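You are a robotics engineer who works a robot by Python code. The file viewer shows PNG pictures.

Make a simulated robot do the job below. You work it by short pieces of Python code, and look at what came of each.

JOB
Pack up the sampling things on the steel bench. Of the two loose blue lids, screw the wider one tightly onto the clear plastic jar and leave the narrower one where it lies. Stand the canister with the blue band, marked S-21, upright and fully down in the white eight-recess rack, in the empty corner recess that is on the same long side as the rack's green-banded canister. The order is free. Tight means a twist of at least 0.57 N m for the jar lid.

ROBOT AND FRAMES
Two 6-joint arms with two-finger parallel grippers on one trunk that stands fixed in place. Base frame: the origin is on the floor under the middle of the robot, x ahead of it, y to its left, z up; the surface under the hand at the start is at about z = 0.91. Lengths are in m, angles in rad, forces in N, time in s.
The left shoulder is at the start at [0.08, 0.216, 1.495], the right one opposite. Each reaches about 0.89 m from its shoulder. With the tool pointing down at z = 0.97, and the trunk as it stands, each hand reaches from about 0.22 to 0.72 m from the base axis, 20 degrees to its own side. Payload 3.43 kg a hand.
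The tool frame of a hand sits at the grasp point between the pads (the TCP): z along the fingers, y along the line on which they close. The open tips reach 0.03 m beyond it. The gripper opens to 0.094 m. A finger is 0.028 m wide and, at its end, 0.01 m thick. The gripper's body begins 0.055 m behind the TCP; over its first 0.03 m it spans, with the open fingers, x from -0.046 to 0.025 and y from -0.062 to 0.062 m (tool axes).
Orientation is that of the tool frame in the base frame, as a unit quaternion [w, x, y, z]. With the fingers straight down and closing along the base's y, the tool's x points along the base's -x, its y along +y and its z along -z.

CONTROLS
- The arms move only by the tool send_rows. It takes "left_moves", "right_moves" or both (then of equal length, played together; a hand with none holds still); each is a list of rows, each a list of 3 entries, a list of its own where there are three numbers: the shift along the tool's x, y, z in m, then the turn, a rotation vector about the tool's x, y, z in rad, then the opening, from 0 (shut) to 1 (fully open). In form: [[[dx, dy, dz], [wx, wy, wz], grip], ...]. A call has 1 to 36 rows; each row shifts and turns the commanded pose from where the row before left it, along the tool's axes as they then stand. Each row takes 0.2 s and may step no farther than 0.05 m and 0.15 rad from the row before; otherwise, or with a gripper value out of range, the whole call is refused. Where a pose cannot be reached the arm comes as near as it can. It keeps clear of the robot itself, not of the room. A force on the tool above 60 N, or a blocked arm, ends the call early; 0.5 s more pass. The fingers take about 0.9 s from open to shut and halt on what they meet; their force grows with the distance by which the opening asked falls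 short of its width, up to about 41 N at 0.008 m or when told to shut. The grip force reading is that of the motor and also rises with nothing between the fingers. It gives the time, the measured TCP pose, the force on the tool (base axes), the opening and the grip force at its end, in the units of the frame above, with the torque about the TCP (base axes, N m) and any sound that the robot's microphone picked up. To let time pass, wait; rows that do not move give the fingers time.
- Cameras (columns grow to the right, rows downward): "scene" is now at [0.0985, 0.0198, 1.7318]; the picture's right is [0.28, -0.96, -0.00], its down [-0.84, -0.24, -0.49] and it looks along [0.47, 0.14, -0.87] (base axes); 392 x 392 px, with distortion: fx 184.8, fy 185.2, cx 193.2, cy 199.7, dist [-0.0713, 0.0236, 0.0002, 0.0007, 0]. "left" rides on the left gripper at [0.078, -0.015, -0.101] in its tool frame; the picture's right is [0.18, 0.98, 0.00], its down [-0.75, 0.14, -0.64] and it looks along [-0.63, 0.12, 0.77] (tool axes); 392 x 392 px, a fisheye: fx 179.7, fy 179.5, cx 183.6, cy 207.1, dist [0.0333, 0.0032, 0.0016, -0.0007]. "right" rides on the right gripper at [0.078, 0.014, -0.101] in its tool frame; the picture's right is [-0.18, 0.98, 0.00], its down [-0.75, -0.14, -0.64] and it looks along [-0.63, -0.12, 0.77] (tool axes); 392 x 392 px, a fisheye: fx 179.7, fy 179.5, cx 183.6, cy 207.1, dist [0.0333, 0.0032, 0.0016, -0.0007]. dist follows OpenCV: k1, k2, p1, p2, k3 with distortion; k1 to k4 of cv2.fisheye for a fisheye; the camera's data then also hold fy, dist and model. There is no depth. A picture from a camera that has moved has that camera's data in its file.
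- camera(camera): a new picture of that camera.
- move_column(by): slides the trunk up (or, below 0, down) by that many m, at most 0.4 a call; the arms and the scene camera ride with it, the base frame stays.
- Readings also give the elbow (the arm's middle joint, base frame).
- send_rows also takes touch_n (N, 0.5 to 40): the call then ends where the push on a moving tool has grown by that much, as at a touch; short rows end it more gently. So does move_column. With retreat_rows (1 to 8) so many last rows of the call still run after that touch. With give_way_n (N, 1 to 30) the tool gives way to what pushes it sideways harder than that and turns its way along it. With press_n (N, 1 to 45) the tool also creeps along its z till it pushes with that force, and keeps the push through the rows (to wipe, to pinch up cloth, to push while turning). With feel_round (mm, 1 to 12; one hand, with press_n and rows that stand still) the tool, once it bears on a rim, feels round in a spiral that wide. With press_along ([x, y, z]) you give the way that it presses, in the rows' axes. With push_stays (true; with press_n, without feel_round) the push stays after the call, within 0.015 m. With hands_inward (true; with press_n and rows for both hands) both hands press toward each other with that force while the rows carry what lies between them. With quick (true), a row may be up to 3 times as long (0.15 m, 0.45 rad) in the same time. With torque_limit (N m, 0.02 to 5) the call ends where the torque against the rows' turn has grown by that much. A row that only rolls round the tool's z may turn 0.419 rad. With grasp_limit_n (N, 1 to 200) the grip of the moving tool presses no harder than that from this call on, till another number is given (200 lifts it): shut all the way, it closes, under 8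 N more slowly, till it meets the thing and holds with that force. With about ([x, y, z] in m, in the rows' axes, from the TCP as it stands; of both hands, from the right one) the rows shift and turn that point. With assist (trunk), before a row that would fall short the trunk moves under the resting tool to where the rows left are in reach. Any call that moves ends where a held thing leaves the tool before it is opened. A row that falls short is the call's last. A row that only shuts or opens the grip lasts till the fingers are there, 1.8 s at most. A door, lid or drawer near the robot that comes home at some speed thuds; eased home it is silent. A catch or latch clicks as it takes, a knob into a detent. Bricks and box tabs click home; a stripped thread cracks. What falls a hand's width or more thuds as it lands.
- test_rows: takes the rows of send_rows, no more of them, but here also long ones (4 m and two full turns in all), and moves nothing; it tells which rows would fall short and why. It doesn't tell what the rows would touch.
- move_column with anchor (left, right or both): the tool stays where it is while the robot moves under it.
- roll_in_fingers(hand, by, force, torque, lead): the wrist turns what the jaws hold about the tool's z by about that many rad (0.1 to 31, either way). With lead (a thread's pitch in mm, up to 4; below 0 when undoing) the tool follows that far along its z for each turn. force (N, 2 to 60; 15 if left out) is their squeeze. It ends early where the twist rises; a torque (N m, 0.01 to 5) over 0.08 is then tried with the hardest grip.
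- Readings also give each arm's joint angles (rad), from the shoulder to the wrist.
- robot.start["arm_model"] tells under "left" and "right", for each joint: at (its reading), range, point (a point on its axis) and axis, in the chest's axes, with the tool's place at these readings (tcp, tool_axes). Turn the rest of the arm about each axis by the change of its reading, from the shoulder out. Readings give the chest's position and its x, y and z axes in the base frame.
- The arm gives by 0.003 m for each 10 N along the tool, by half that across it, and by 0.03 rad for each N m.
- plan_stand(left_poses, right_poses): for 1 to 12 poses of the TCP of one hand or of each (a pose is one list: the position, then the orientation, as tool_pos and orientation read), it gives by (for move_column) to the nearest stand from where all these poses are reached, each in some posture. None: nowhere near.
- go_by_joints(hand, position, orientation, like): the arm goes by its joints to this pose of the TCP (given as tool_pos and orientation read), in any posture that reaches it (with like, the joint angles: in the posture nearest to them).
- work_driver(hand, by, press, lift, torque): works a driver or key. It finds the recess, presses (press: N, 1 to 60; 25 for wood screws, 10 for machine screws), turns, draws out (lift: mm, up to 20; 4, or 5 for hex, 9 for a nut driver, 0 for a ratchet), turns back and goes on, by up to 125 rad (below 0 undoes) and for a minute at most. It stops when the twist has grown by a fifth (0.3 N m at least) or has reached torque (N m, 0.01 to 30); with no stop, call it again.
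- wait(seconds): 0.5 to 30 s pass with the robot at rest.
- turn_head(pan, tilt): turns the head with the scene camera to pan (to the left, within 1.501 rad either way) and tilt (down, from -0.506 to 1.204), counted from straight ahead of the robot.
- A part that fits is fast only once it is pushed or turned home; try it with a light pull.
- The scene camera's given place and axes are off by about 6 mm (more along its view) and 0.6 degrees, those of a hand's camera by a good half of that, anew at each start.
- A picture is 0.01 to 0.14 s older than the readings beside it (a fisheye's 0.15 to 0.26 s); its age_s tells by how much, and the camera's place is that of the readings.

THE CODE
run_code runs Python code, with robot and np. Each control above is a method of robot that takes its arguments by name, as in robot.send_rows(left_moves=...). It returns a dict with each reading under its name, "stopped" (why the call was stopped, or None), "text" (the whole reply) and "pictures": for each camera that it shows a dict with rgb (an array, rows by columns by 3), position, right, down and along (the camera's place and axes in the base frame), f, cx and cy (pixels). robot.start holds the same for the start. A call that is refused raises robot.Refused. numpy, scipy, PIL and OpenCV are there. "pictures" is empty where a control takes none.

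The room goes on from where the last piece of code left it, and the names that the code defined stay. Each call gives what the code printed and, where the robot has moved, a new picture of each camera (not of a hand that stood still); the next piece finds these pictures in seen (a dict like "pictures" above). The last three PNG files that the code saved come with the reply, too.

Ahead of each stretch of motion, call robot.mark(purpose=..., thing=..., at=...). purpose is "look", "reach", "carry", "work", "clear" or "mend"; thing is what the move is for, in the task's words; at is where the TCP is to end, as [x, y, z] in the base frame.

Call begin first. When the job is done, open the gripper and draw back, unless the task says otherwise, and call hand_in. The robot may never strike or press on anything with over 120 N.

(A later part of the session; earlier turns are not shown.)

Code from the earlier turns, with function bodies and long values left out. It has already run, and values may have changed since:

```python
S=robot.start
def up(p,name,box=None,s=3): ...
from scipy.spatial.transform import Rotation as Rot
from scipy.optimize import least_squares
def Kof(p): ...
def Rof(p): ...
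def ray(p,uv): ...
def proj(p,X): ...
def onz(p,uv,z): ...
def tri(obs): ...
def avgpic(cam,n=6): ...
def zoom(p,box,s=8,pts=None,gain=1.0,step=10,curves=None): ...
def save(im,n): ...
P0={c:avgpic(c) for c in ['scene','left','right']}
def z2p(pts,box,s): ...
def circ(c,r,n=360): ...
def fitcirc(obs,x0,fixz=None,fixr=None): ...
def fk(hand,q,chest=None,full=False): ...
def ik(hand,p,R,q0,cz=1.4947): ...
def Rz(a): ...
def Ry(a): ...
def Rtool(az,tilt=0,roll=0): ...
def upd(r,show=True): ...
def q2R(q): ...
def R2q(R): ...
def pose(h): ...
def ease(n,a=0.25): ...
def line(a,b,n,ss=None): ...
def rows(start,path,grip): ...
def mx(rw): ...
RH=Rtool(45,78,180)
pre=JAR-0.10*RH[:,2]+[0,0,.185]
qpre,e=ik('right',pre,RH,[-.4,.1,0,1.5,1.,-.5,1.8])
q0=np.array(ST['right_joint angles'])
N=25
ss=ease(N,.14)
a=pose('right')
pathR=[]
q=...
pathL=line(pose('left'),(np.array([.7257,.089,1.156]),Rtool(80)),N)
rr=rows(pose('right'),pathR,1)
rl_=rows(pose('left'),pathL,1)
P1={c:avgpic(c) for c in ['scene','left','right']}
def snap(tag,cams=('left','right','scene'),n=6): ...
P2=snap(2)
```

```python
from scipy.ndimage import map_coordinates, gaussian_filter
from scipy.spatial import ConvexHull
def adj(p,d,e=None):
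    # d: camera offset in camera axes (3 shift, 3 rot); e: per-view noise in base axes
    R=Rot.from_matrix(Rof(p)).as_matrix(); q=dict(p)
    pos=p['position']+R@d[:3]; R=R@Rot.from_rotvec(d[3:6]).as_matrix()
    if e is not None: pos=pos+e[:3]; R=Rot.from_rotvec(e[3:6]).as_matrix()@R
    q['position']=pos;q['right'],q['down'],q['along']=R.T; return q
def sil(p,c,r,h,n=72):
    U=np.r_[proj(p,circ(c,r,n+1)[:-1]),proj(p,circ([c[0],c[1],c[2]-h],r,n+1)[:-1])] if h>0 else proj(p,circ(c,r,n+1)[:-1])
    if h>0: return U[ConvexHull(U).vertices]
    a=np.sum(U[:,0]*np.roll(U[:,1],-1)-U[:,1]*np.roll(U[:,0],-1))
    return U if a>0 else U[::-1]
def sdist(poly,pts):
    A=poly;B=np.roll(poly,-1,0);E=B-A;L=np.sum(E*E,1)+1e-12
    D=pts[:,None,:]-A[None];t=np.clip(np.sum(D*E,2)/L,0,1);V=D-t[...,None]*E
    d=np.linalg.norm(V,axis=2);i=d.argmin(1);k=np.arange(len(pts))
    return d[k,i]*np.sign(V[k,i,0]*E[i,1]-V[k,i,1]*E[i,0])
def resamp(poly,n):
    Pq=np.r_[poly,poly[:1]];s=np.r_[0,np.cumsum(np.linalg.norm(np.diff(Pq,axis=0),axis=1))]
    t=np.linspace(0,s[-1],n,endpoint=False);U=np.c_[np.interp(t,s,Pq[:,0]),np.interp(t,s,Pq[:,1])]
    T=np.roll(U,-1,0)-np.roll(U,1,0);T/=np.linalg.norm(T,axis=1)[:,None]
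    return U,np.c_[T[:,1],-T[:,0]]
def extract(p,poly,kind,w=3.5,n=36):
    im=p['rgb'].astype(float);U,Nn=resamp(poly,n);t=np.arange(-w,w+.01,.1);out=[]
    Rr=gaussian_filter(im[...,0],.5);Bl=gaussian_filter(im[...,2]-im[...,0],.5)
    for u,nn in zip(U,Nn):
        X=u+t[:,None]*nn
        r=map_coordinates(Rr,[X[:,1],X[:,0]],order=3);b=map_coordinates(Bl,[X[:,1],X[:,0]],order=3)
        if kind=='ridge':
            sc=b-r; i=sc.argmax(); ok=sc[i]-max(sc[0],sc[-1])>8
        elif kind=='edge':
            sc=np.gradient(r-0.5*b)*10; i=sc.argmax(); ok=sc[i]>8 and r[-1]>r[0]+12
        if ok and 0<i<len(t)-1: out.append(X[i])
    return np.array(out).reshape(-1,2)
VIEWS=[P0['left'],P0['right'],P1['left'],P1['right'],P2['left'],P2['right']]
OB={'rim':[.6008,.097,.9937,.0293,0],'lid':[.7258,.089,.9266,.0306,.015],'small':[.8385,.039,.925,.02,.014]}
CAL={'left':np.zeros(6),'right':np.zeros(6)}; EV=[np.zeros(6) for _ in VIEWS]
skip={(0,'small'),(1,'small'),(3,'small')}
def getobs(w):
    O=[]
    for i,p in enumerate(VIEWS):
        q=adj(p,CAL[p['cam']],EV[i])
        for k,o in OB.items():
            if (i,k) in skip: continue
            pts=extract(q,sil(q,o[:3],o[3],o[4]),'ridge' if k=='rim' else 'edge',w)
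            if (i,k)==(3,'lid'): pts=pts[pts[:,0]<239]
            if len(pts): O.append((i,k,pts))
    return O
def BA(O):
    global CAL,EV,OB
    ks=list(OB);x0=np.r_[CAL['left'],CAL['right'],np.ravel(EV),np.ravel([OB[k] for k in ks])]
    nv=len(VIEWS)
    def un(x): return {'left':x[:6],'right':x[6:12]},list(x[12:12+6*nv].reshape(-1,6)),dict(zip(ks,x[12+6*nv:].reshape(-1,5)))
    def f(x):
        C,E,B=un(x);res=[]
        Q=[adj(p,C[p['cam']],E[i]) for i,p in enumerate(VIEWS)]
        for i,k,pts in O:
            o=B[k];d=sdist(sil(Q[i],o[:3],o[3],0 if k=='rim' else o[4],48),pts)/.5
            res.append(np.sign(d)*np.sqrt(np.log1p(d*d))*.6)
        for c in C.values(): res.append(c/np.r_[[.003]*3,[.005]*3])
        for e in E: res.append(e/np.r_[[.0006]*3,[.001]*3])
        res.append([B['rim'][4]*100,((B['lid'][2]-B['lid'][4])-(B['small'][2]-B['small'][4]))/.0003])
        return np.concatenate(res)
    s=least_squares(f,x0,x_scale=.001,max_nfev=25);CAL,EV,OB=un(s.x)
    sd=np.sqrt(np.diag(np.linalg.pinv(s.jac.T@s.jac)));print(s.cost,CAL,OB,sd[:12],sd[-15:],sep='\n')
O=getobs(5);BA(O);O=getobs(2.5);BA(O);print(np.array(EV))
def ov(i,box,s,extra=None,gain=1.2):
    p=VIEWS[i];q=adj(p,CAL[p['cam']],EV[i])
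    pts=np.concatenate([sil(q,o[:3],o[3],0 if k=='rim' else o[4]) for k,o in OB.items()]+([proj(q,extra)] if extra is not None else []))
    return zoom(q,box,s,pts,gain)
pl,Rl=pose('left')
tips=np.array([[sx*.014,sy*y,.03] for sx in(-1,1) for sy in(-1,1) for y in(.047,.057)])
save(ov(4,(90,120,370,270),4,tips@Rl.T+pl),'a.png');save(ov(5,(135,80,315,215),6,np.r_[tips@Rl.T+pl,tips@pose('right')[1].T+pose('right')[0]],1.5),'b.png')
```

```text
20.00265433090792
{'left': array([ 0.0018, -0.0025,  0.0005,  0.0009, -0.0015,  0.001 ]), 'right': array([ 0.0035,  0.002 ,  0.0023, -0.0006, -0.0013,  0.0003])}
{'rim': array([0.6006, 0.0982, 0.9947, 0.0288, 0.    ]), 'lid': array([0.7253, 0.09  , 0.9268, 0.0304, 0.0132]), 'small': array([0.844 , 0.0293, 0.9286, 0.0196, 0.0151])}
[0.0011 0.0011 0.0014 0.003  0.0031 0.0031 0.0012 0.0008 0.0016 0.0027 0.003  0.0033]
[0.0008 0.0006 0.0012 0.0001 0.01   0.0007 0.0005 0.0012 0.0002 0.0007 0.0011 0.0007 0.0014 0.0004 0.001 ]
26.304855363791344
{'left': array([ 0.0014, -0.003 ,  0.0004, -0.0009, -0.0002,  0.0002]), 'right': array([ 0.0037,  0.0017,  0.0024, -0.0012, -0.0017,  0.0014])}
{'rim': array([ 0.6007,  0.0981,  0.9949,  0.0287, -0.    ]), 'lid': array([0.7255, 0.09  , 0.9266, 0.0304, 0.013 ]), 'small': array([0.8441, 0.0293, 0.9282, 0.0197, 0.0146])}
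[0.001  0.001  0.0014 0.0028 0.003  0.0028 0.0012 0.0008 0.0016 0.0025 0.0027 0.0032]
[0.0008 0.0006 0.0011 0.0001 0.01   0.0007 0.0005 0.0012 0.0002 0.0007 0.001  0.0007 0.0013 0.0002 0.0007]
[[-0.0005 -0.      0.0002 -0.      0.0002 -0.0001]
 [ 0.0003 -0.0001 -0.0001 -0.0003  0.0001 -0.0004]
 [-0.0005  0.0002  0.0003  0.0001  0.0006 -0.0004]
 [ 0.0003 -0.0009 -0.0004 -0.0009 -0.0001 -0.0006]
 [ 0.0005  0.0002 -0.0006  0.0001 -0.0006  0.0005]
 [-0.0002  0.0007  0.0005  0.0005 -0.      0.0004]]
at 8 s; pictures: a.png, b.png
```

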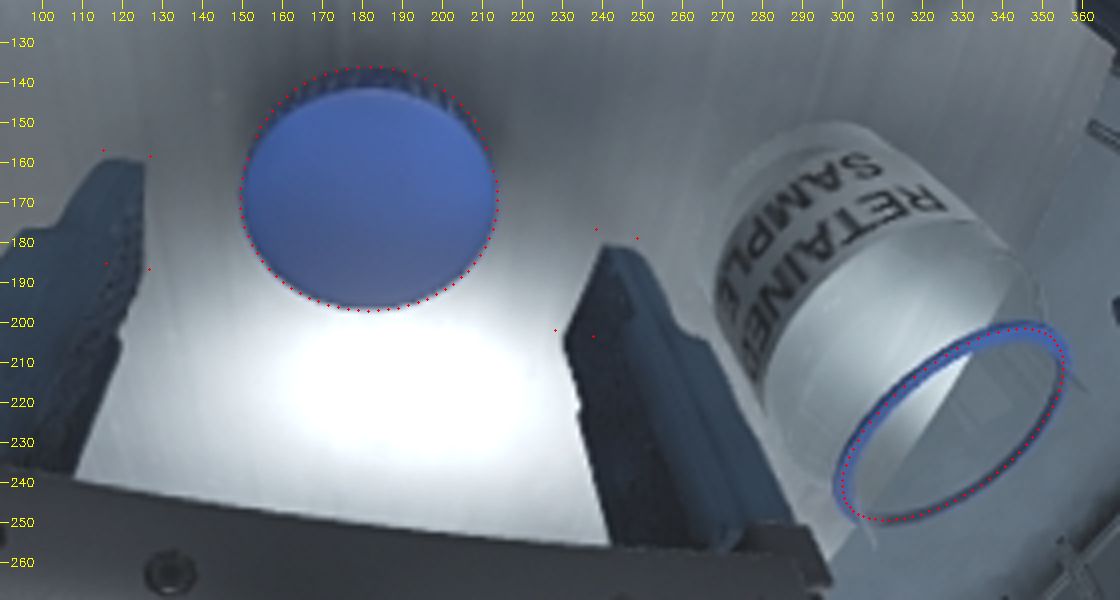

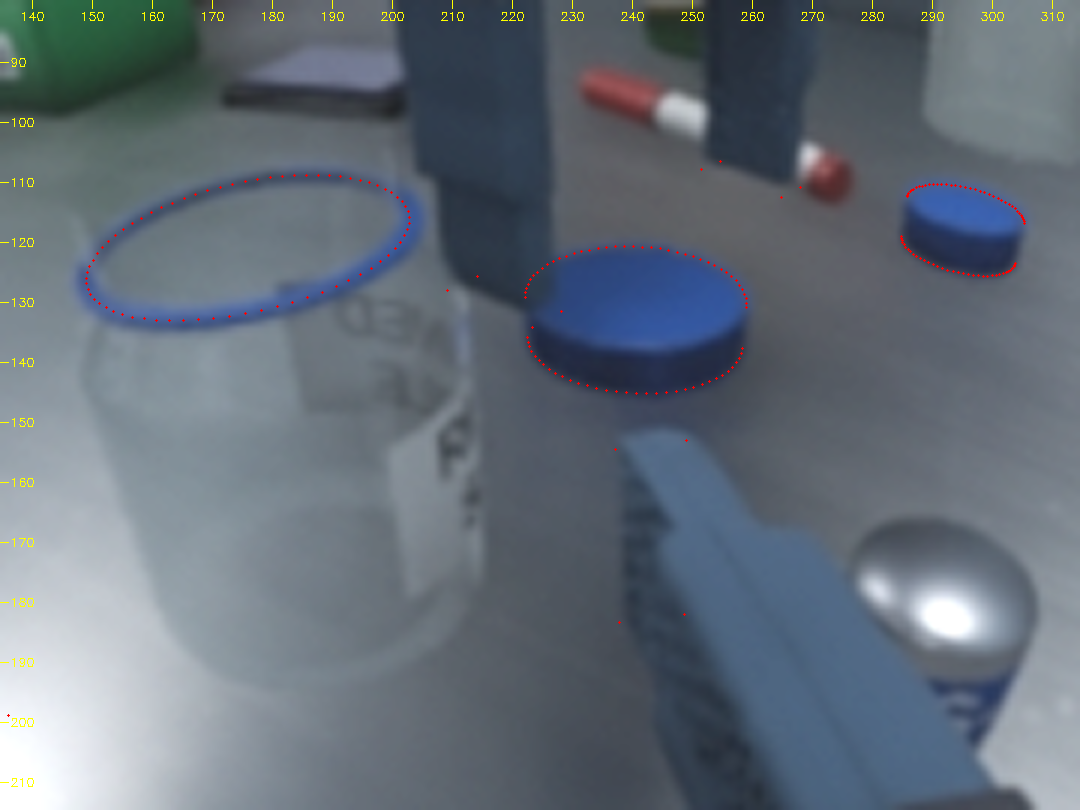

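```python
tgt=(np.array([.7255,.0902,.9448]),Rtool(80))
robot.mark(purpose='reach',thing='wider blue lid',at=tgt[0].tolist())
a=pose('left')
r=upd(robot.send_rows(left_moves=rows(a,line(a,tgt,6),np.linspace(.96,.78,6)),touch_n=5),False)
print(r['stopped'],pose('left'),r['left_wrist_force'],r['left_width'])
if not r['stopped']:
    r=upd(robot.send_rows(left_moves=[[[0,0,0],[0,0,0],0]]))
P3=snap(3)
up(P3['left'],'a.png',(90,110,290,280),5);up(P3['right'],'b.png',(190,70,300,170),9)
```

```text
None (array([0.7254, 0.0904, 0.9445]), array([[-0.1733, -0.9849,  0.0023],
       [-0.9849,  0.1733, -0.0059],
       [ 0.0054, -0.0033, -1.    ]])) [0.1, -0.3, -0.4] 0.073
clock: 11.3
left_tool_pos: [0.7255, 0.0904, 0.9447]
left_orientation: [-0.002, -0.643, 0.766, -0.003]
left_wrist_force: [-0.3, 0.1, 0.5]
left_mean force: [0.02, -0.23, 0.5]
left_torque: [0.0, 0.0, 0.06]
left_width: 0.0591
left_grasp_force: 41.1
left_joint angles: [-0.19, 1.096, 0.0, 0.487, 0.007, -1.581, 1.585]
left_elbow: [0.4126, 0.1494, 1.1854]
right_tool_pos: [0.5317, 0.0289, 0.978]
right_orientation: [-0.239, 0.717, 0.299, 0.583]
right_wrist_force: [0.7, 0.6, -0.5]
right_mean force: [0.0, -0.13, -0.18]
right_torque: [-0.03, 0.03, -0.02]
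right_width: 0.094
right_grasp_force: 0.1
right_joint angles: [-0.321, -0.065, 0.0, 1.967, 0.738, -0.707, 2.429]
right_elbow: [0.0911, -0.2136, 0.951]
left joints allow a turn about the tool's z of: [4.538, -1.396]
trunk travel left (down, up): [-0.647, 0.193]
chest position: [0.0004, 0.0005, 1.3152]
chest axes: [[1.0, 0.0, -0.0002], [0.0, 1.0, 0.0], [0.0002, 0.0, 1.0]]
head pan, tilt: [0.283, 1.056]
at 11 s; pictures: scene, left, a.png, b.png
```

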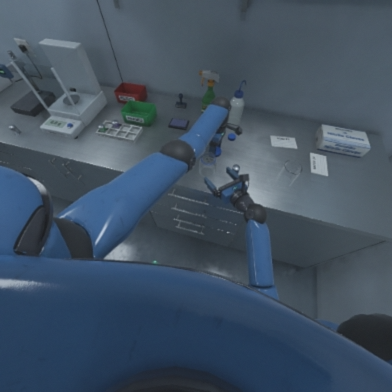

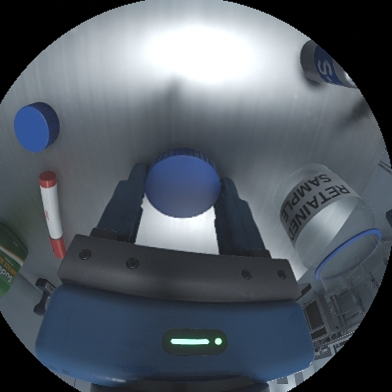

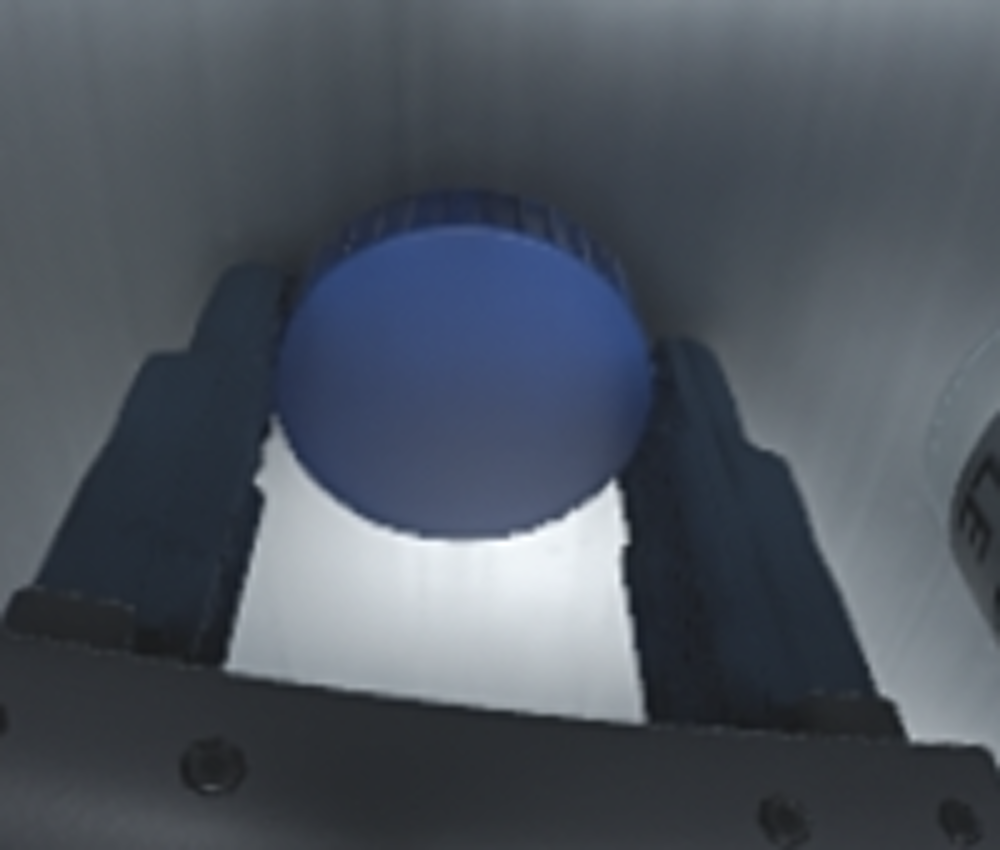

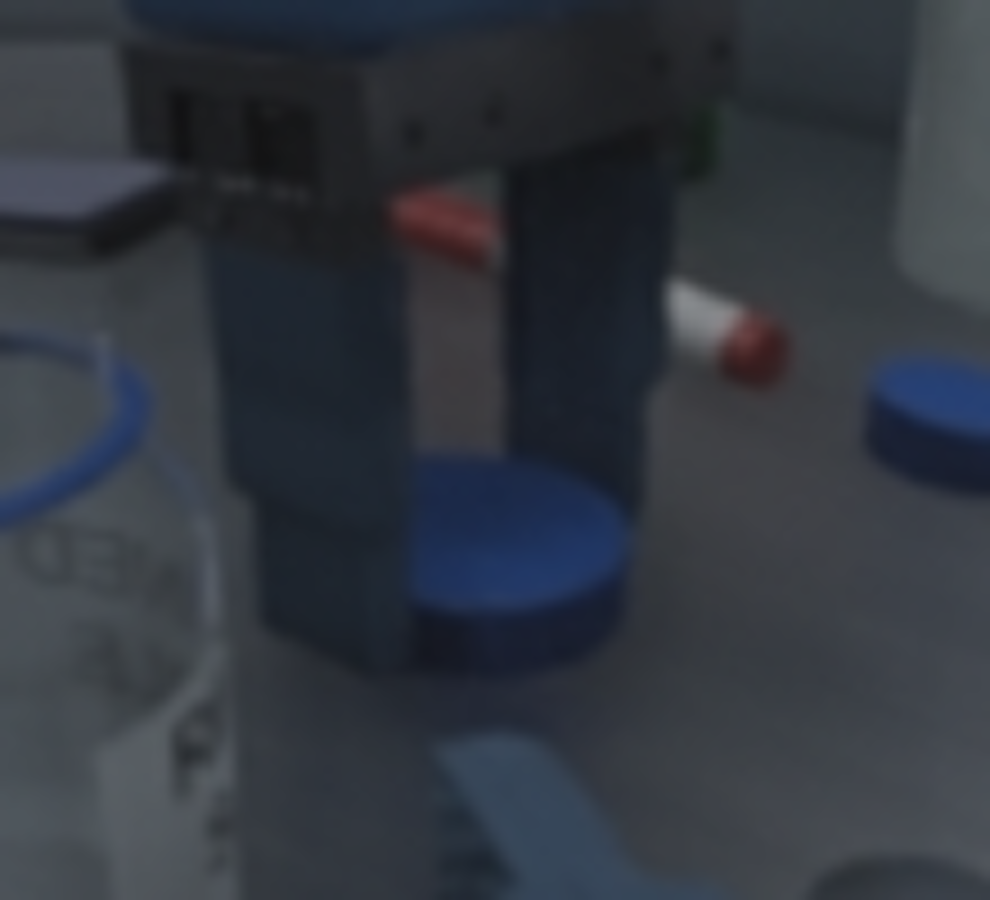

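```python
GRL=pose('left')
robot.mark(purpose='carry',thing='wider blue lid',at=[.7255,.0904,1.07])
r=upd(robot.move_column(by=0.125,anchor='right'))
P4=snap(4)
jb=np.r_[circ([.6007,.0981,.9135],.034,48),circ([.6007,.0981,.975],.034,48)]
save(ov(5,(135,95,235,210),9,jb,1.6),'a.png');save(ov(4,(255,135,375,265),8,jb,1.3),'b.png')
up(P4['right'],'c.png',(170,0,300,110),8)
```

```text
clock: 13.6
left_tool_pos: [0.7256, 0.0917, 1.0684]
left_orientation: [-0.002, -0.643, 0.766, -0.003]
left_wrist_force: [0.5, -0.4, 0.0]
left_torque: [0.01, 0.02, -0.01]
left_width: 0.0591
left_grasp_force: 40.8
left_joint angles: [-0.188, 1.094, 0.0, 0.489, 0.007, -1.58, 1.585]
left_elbow: [0.4121, 0.1526, 1.3085]
right_tool_pos: [0.532, 0.0289, 0.978]
right_orientation: [-0.24, 0.717, 0.299, 0.583]
right_wrist_force: [-0.6, -0.1, -0.6]
right_torque: [-0.03, 0.02, -0.01]
right_width: 0.094
right_grasp_force: 0.0
right_joint angles: [-0.321, -0.07, 0.0, 1.574, 1.246, -0.48, 1.827]
right_elbow: [0.0917, -0.2114, 1.0793]
trunk travel left (down, up): [-0.772, 0.068]
chest position: [0.0012, -0.0, 1.4415]
chest axes: [[1.0, 0.0, -0.0001], [0.0, 1.0, 0.0], [0.0001, 0.0, 1.0]]
head pan, tilt: [0.283, 1.056]
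at 14 s; pictures: scene, left, a.png, b.png, c.png
```

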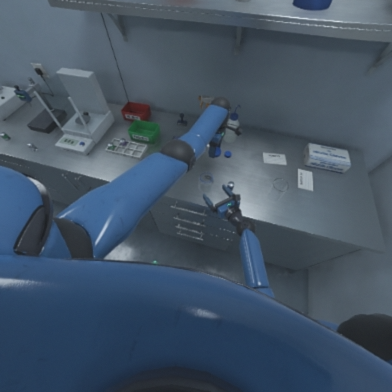

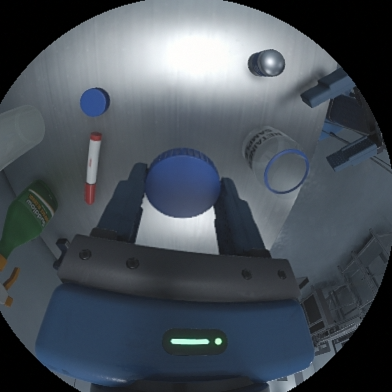

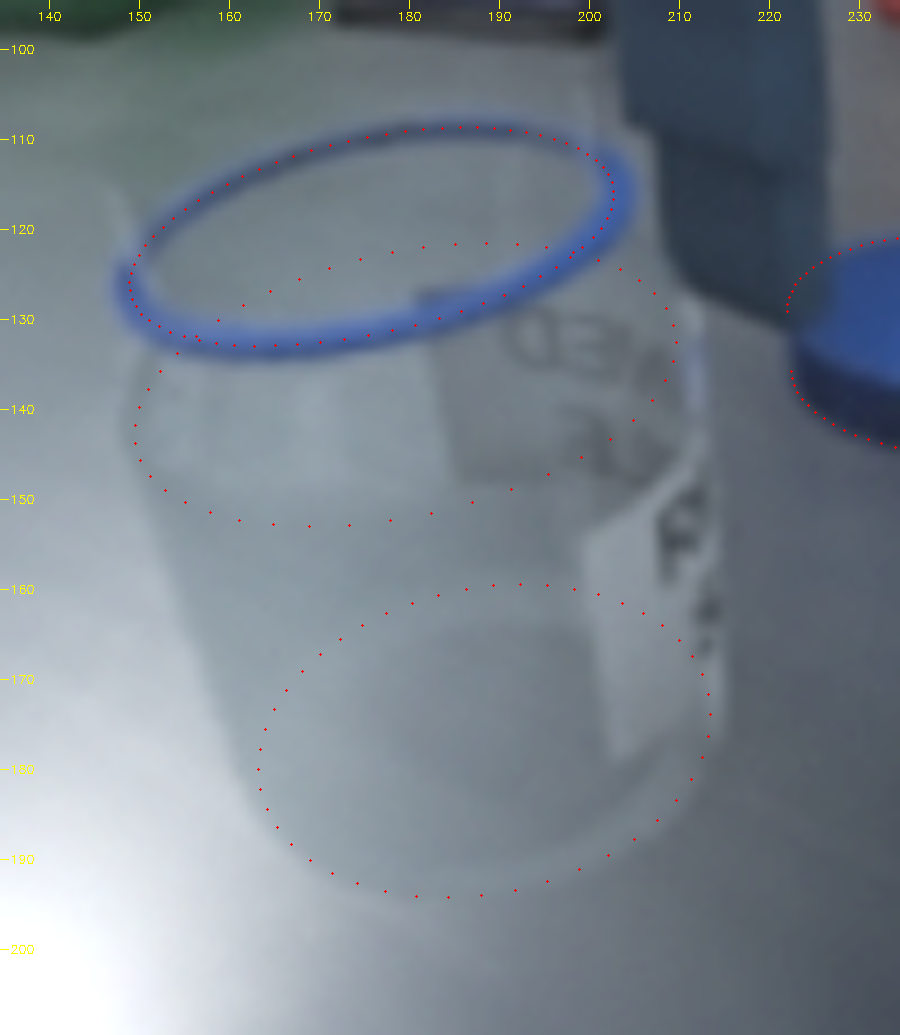

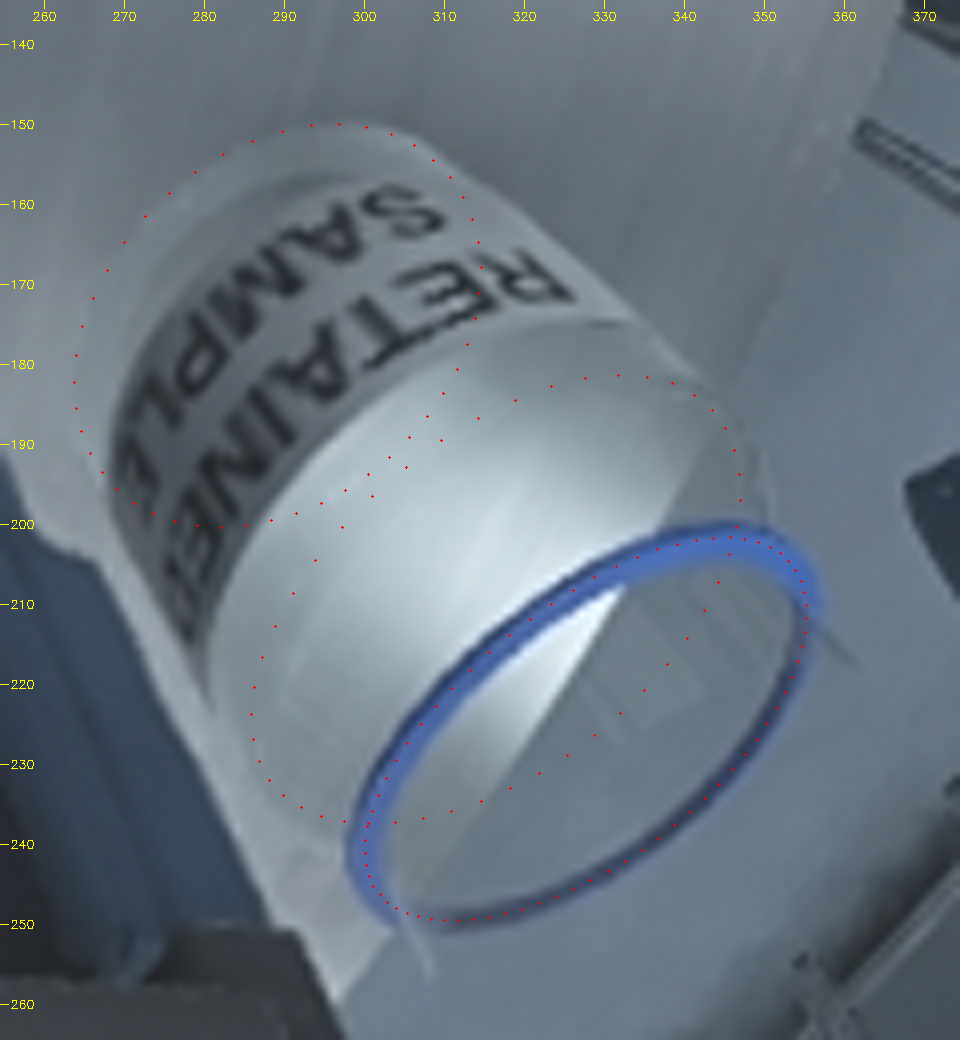

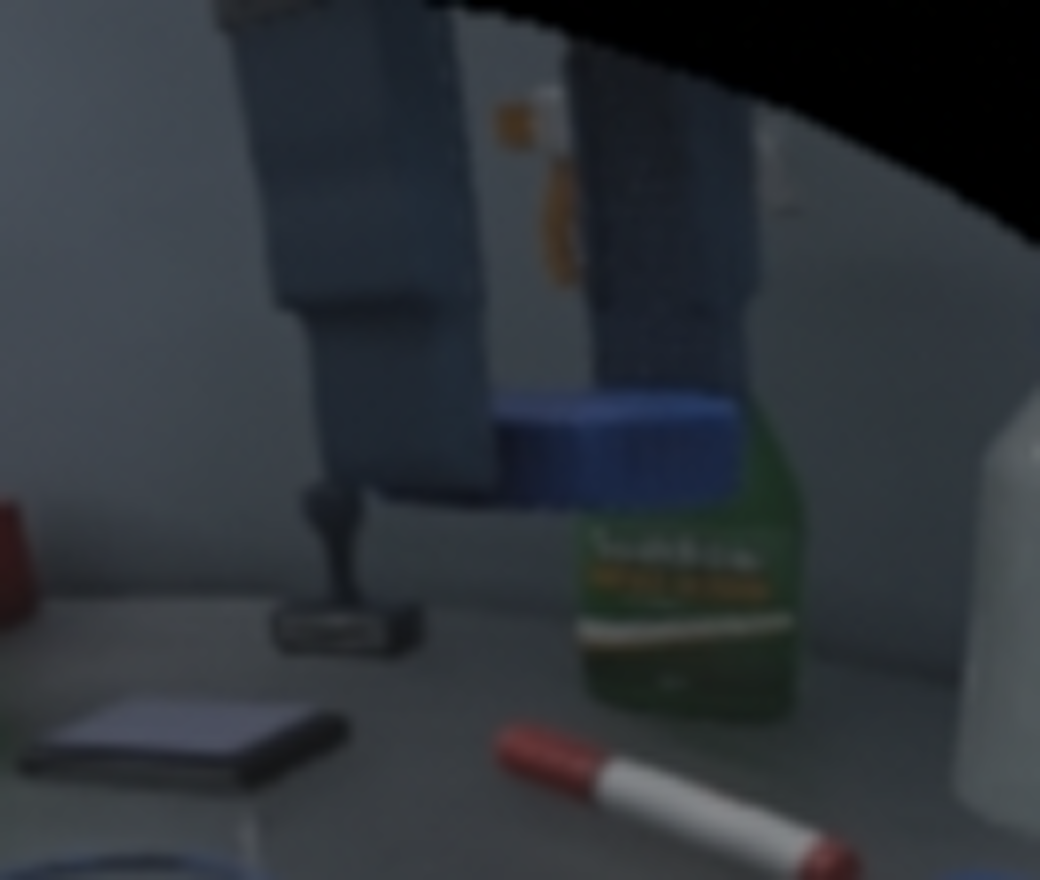

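```python
def enh(q,box,s,pts=None,k=4):
    im=q['rgb'].astype(float);bl=np.stack([gaussian_filter(im[...,i],4) for i in range(3)],-1)
    q=dict(q);q['rgb']=np.clip(128+(im-bl)*k,0,255).astype(np.uint8);return zoom(q,box,s,pts)
pp=avgpic('right',16);q=adj(pp,CAL['right'])
nk=circ([.6007,.0981,1.006],.0275,36)
save(enh(q,(135,85,225,160),11,proj(q,nk),6),'a.png')
pp=avgpic('left',16);q=adj(pp,CAL['left'])
save(zoom(q,(235,40,392,210),6,proj(q,nk),1.4),'b.png')
JAR=np.array([.6007,.0981,.953])
tR=(JAR-.015*RH[:,2],RH); tL=(np.array([.6007,.0981,1.048]),Rtool(150))
N=13
aL,aR=pose('left'),pose('right')
rl_=rows(aL,line(aL,tL,N),0); rr=rows(aR,line(aR,tR,N),np.linspace(1,.93,N))
print(mx(rl_),mx(rr))
ext=[[[0,0,.022],[0,0,0],0]]+[[[0,0,0],[0,0,.4],0]]*14
print(robot.test_rows(left_moves=rl_+ext,right_moves=rr+[[[0,0,0],[0,0,0],.75]]*15)['text'])
```

```text
(np.float64(0.013), np.float64(0.125)) (np.float64(0.0088), np.float64(0.0005))
every row is in reach
at 14 s; pictures: scene, a.png, b.png
```

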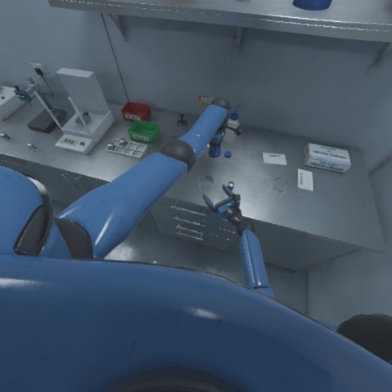

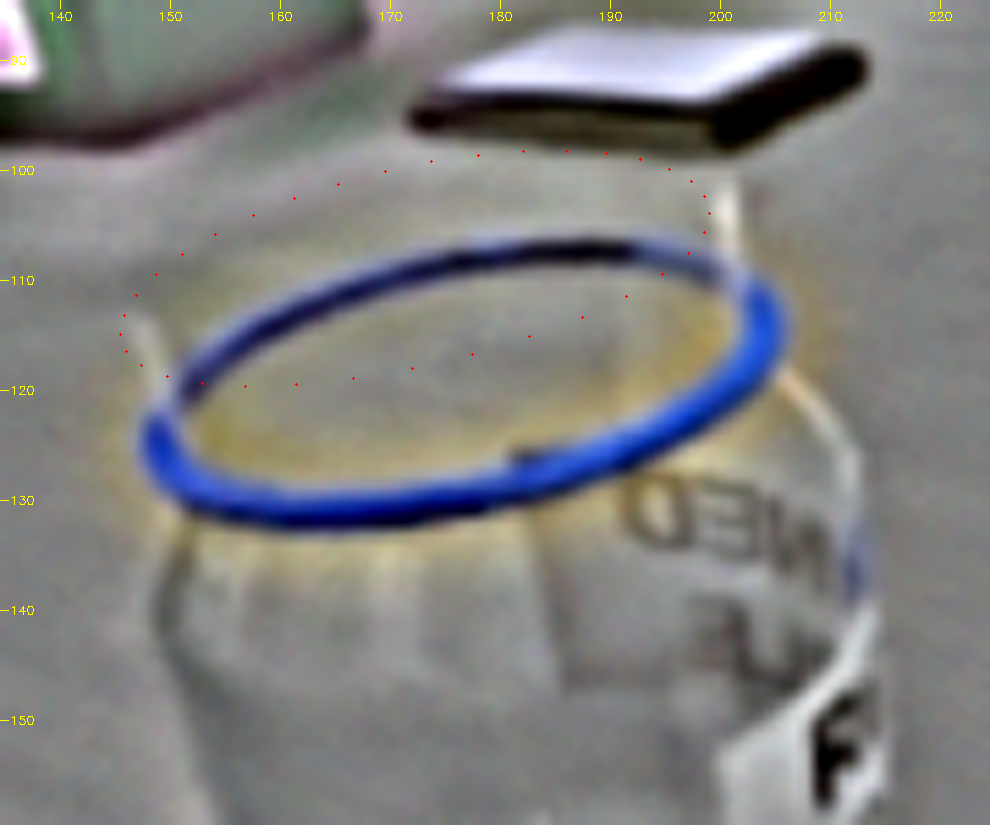

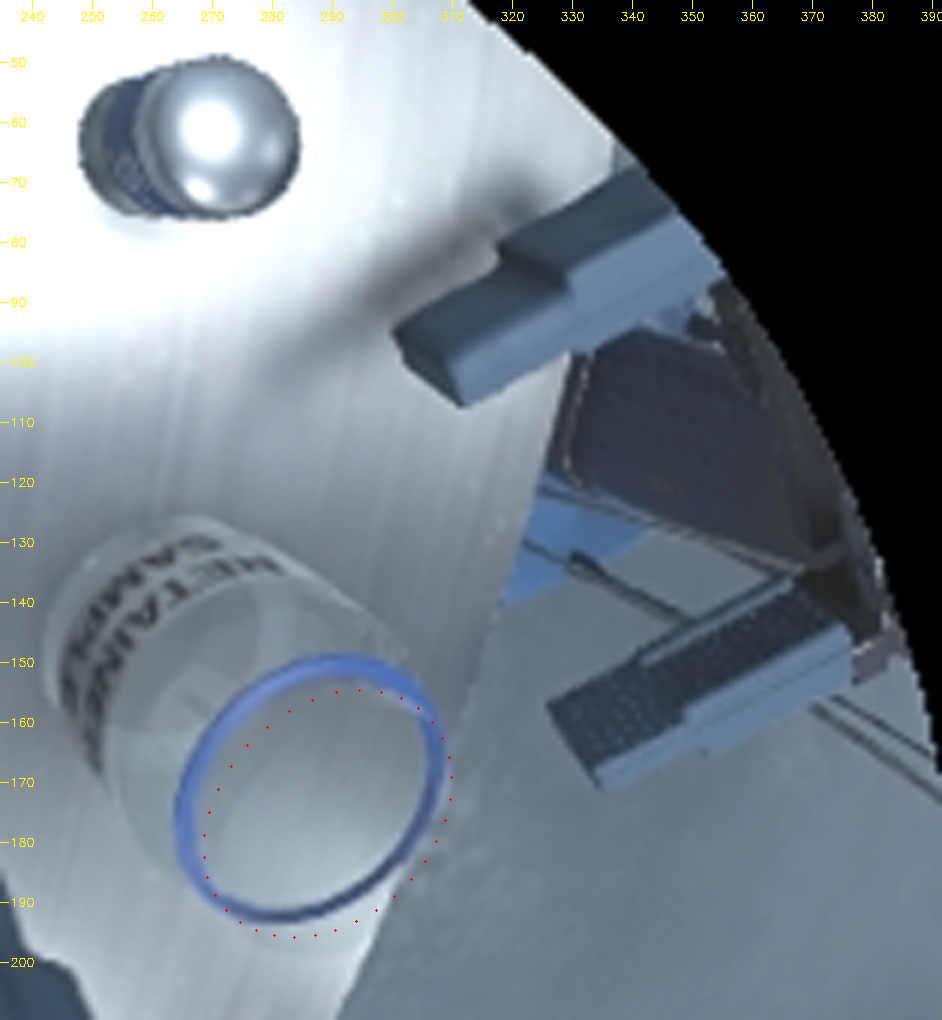

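```python
robot.mark(purpose='carry',thing='wider blue lid to the clear plastic jar, which the right hand takes hold of',at=tL[0].tolist())
r=upd(robot.send_rows(left_moves=rl_,right_moves=rr),False)
print(r['stopped'],pose('left')[0],pose('right')[0],r['left_wrist_force'],r['right_wrist_force'])
P5a=snap(5,('left','right'),3)
if not r['stopped'] and np.linalg.norm(r['right_wrist_force'])<4 and np.linalg.norm(pose('right')[0]-tR[0])<.004:
    robot.mark(purpose='reach',thing='clear plastic jar',at=tR[0].tolist())
    r=upd(robot.send_rows(right_moves=[[[0,0,0],[0,0,0],0]]))
P5=snap(5)
up(P5['left'],'a.png');up(P5['right'],'b.png')
```

```text
None [0.6001 0.0969 1.0485] [0.591  0.0875 0.9551] [0.0, -0.1, 0.0] [0.0, 0.8, 0.2]
clock: 18.1
left_tool_pos: [0.6002, 0.097, 1.0485]
left_orientation: [-0.002, 0.966, -0.259, -0.004]
left_wrist_force: [0.4, 1.3, 0.1]
left_mean force: [-0.23, -0.02, 0.17]
left_torque: [0.01, 0.01, -0.02]
left_width: 0.0591
left_grasp_force: 40.9
left_joint angles: [-0.225, 0.585, 0.0, 1.405, -0.005, -1.998, 2.84]
left_elbow: [0.3028, 0.1639, 1.1576]
right_tool_pos: [0.5899, 0.0878, 0.9553]
right_orientation: [-0.242, 0.72, 0.297, 0.579]
right_wrist_force: [-0.4, -1.6, -0.5]
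right_mean force: [-0.37, -0.1, 0.09]
right_torque: [-0.01, 0.04, 0.0]
right_width: 0.07
right_grasp_force: 41.1
right_joint angles: [-0.412, 0.162, 0.0, 1.239, 1.421, -0.37, 1.653]
right_elbow: [0.1675, -0.1757, 1.0907]
right joints allow a turn about the tool's z of: [1.396, -4.712]
trunk travel left (down, up): [-0.772, 0.068]
chest position: [0.0014, 0.0001, 1.441]
chest axes: [[1.0, 0.0, -0.0003], [0.0, 1.0, 0.0], [0.0003, 0.0, 1.0]]
head pan, tilt: [0.283, 1.056]
at 18 s; pictures: scene, right, left, a.png, b.png
```

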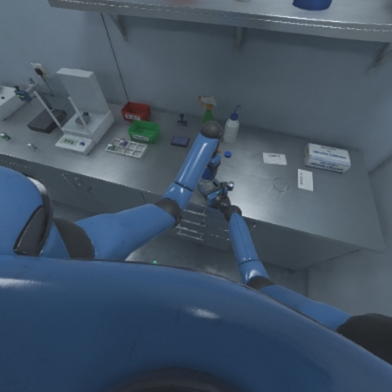

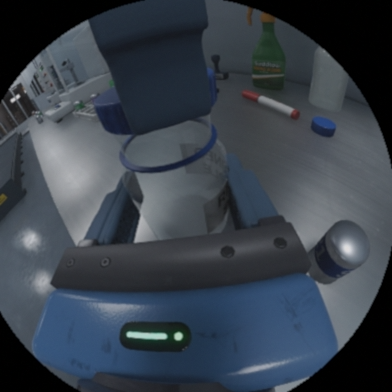

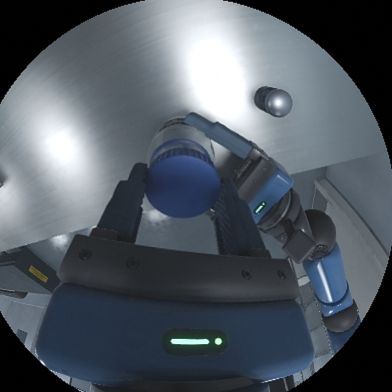

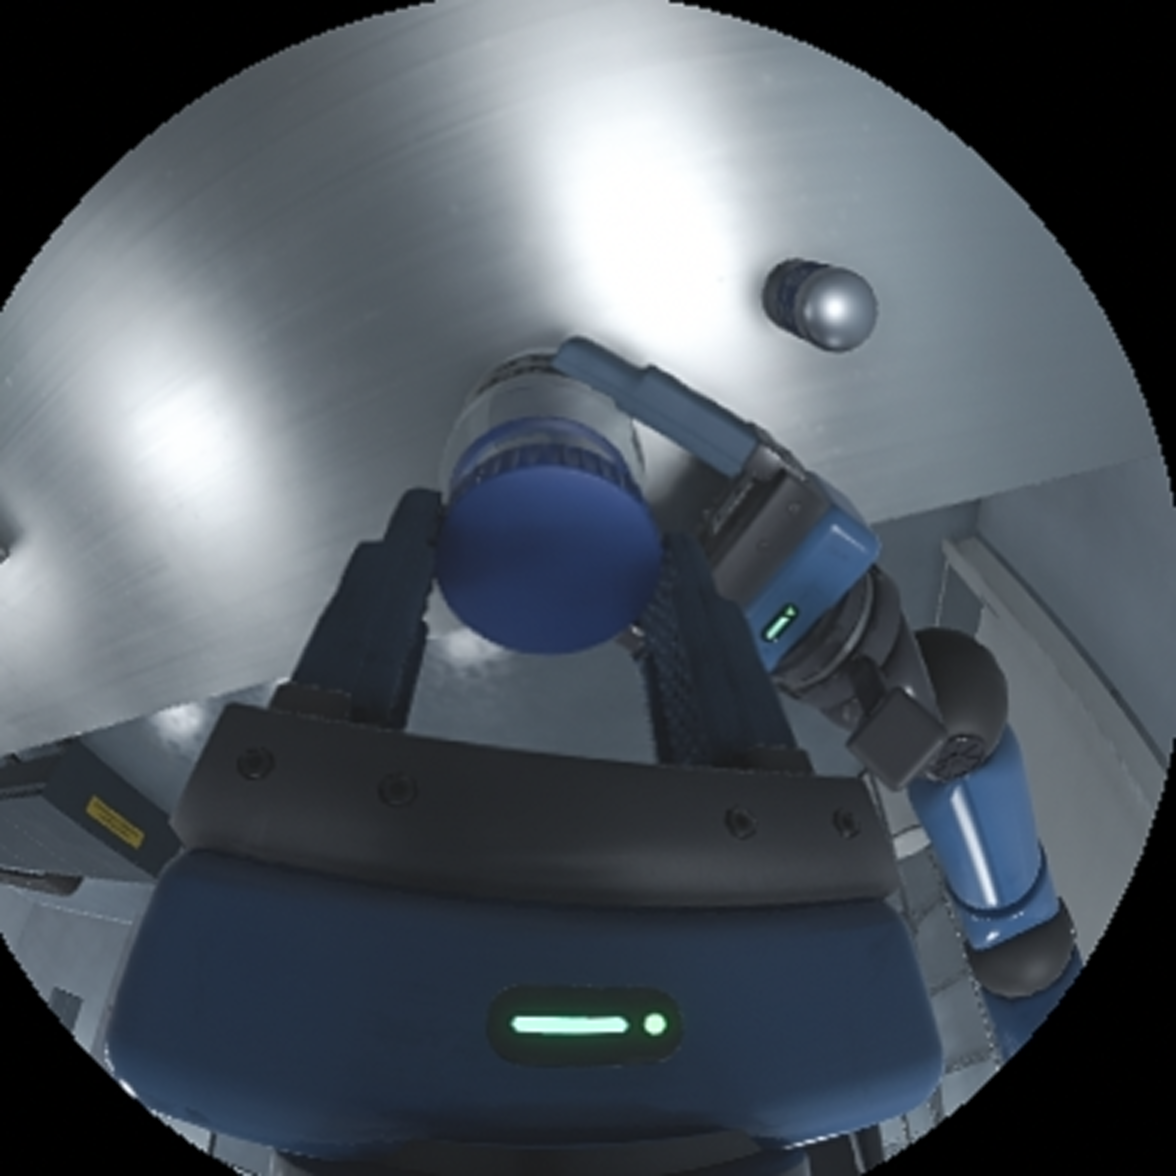

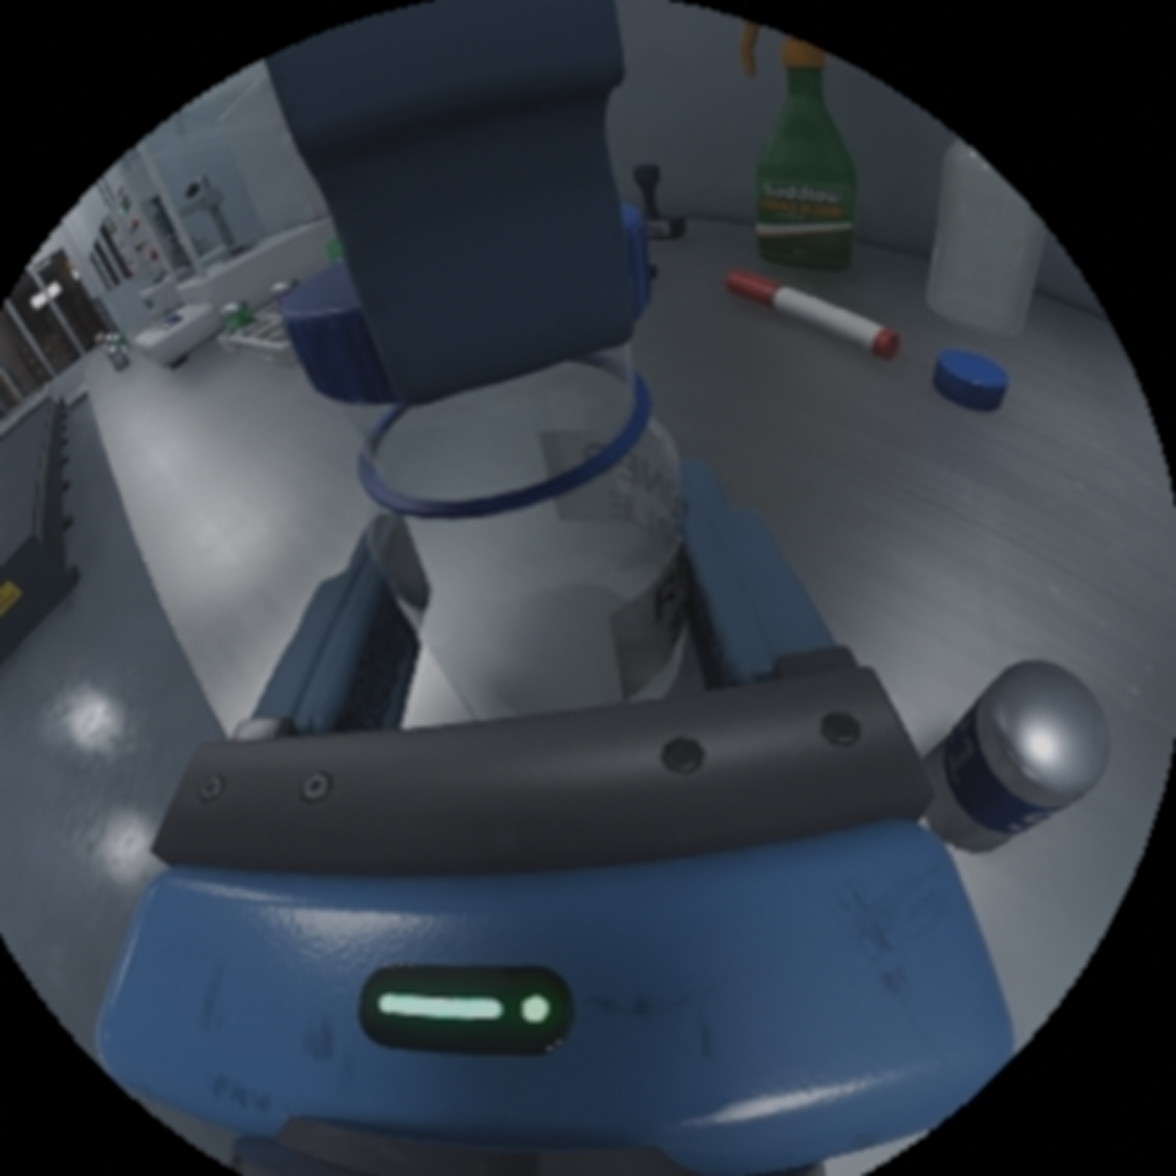

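```python
lid_tool=GRL[1].T@(np.array([.7255,.0900,.9266])-GRL[0]);print(lid_tool)
pl,Rl=pose('left');lc=pl+Rl@lid_tool;print(lc)
qL=adj(P5['left'],CAL['left']);qR=adj(P5['right'],CAL['right'])
rim=OB['rim']
for q,box,n in((qL,(135,110,235,225),'a.png'),(qR,(85,60,235,180),'b.png')):
    pts=np.r_[sil(q,rim[:3],rim[3],0),proj(q,circ(lc,.0304,72)),proj(q,circ(lc-[0,0,.013],.0304,72))]
    save(zoom(q,box,8,pts,1.7),n)
pts=extract(qR,sil(qR,rim[:3],rim[3],0),'ridge',5,60);pts=pts[(pts[:,1]>135)|(pts[:,0]>210)]
print(len(pts),fitcirc([(qR,pts)],rim[:4]),fitcirc([(qR,pts)],rim[:4],fixr=.0287))
```

```text
[ 0.0003 -0.      0.0181]
[0.6003 0.097  1.0304]
38 (array([ 1.6817,  1.6622, -0.0457,  0.5843]), np.float64(1.1683824837919443)) (array([0.5994, 0.098 , 0.9954, 0.0287]), np.float64(1.16838248380668))
at 18 s; pictures: a.png, b.png
```

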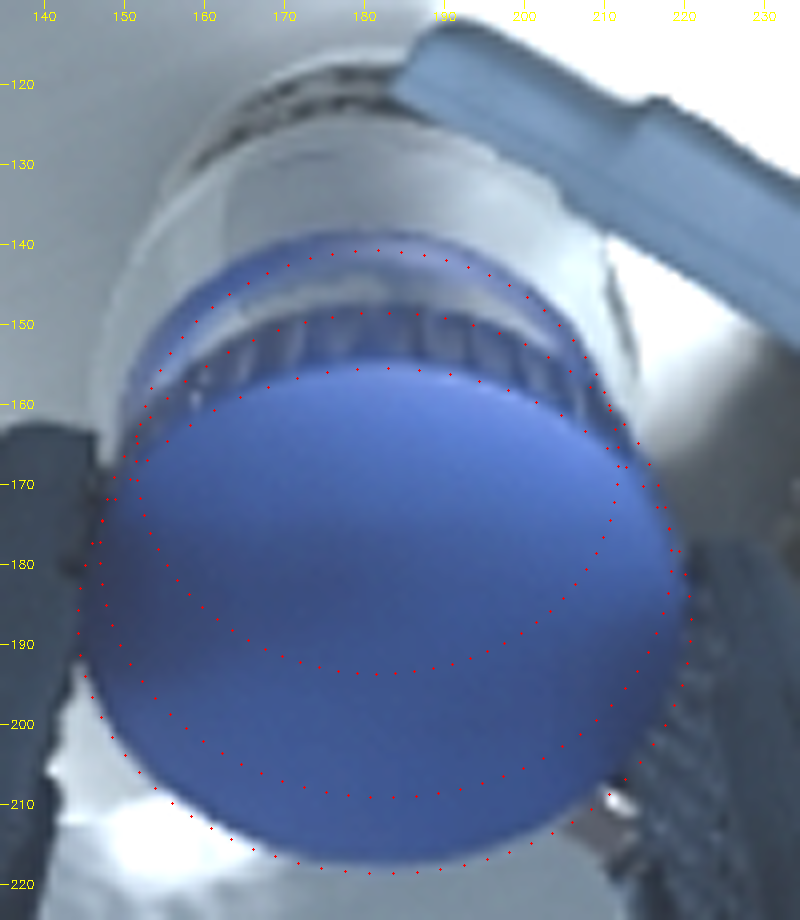

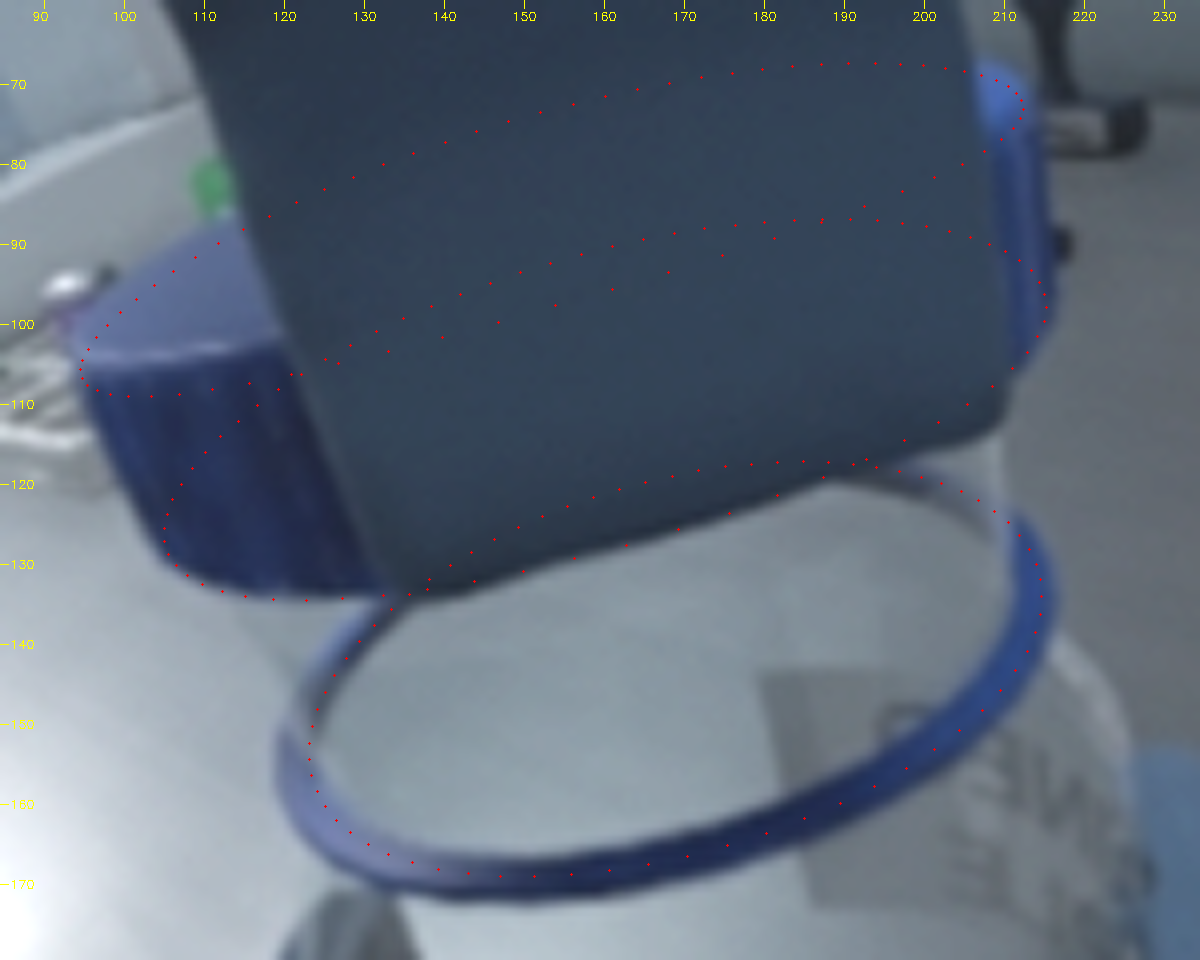

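```python
print('lid normal',Rl@GRL[1].T@[0,0,1])
a=pose('left');Rt=Rtool(150)
path=[(np.array([.6002,.0988,1.0445]),Rt)]+[(np.array([.6002,.0988,z]),Rt) for z in np.arange(1.0415,1.027,-.0015)]
robot.mark(purpose='carry',thing='wider blue lid onto the clear plastic jar',at=[.6002,.0988,1.033])
r=upd(robot.send_rows(left_moves=rows(a,path,0),touch_n=4))
P6=snap(6,('left','right'))
qL=adj(P6['left'],CAL['left']);qR=adj(P6['right'],CAL['right'])
save(zoom(qL,(135,110,235,225),8,None,1.7),'a.png');save(zoom(qR,(85,70,235,190),8,None,1.7),'b.png')
```

```text
lid normal [ 0.0137 -0.0076  0.9999]
clock: 19.6
left_tool_pos: [0.6019, 0.0999, 1.0427]
left_orientation: [-0.001, 0.966, -0.259, 0.002]
left_wrist_force: [0.6, -0.2, 0.3]
left_torque: [0.05, -0.06, 0.0]
left_width: 0.0591
left_grasp_force: 41.2
left_joint angles: [-0.222, 0.571, 0.0, 1.408, -0.002, -1.974, 2.838]
left_elbow: [0.3006, 0.1661, 1.1585]
right_tool_pos: [0.5898, 0.0879, 0.9553]
right_orientation: [-0.242, 0.72, 0.297, 0.579]
right_wrist_force: [0.1, 1.4, 0.2]
right_torque: [-0.04, 0.03, 0.0]
right_width: 0.07
right_grasp_force: 40.9
right_joint angles: [-0.412, 0.164, 0.0, 1.237, 1.421, -0.37, 1.655]
right_elbow: [0.1675, -0.1757, 1.0907]
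left joints allow a turn about the tool's z of: [5.76, -0.175]
trunk travel left (down, up): [-0.772, 0.068]
chest position: [0.0013, 0.0001, 1.441]
chest axes: [[1.0, 0.0, -0.0002], [0.0, 1.0, 0.0], [0.0002, 0.0, 1.0]]
head pan, tilt: [0.283, 1.056]
stopped in row 5 (left hand): the force on the tool changed by as much as was asked; the commanded pose now lies on the row's line, as far along as the tool got
at 20 s; pictures: scene, left, a.png, b.png
```

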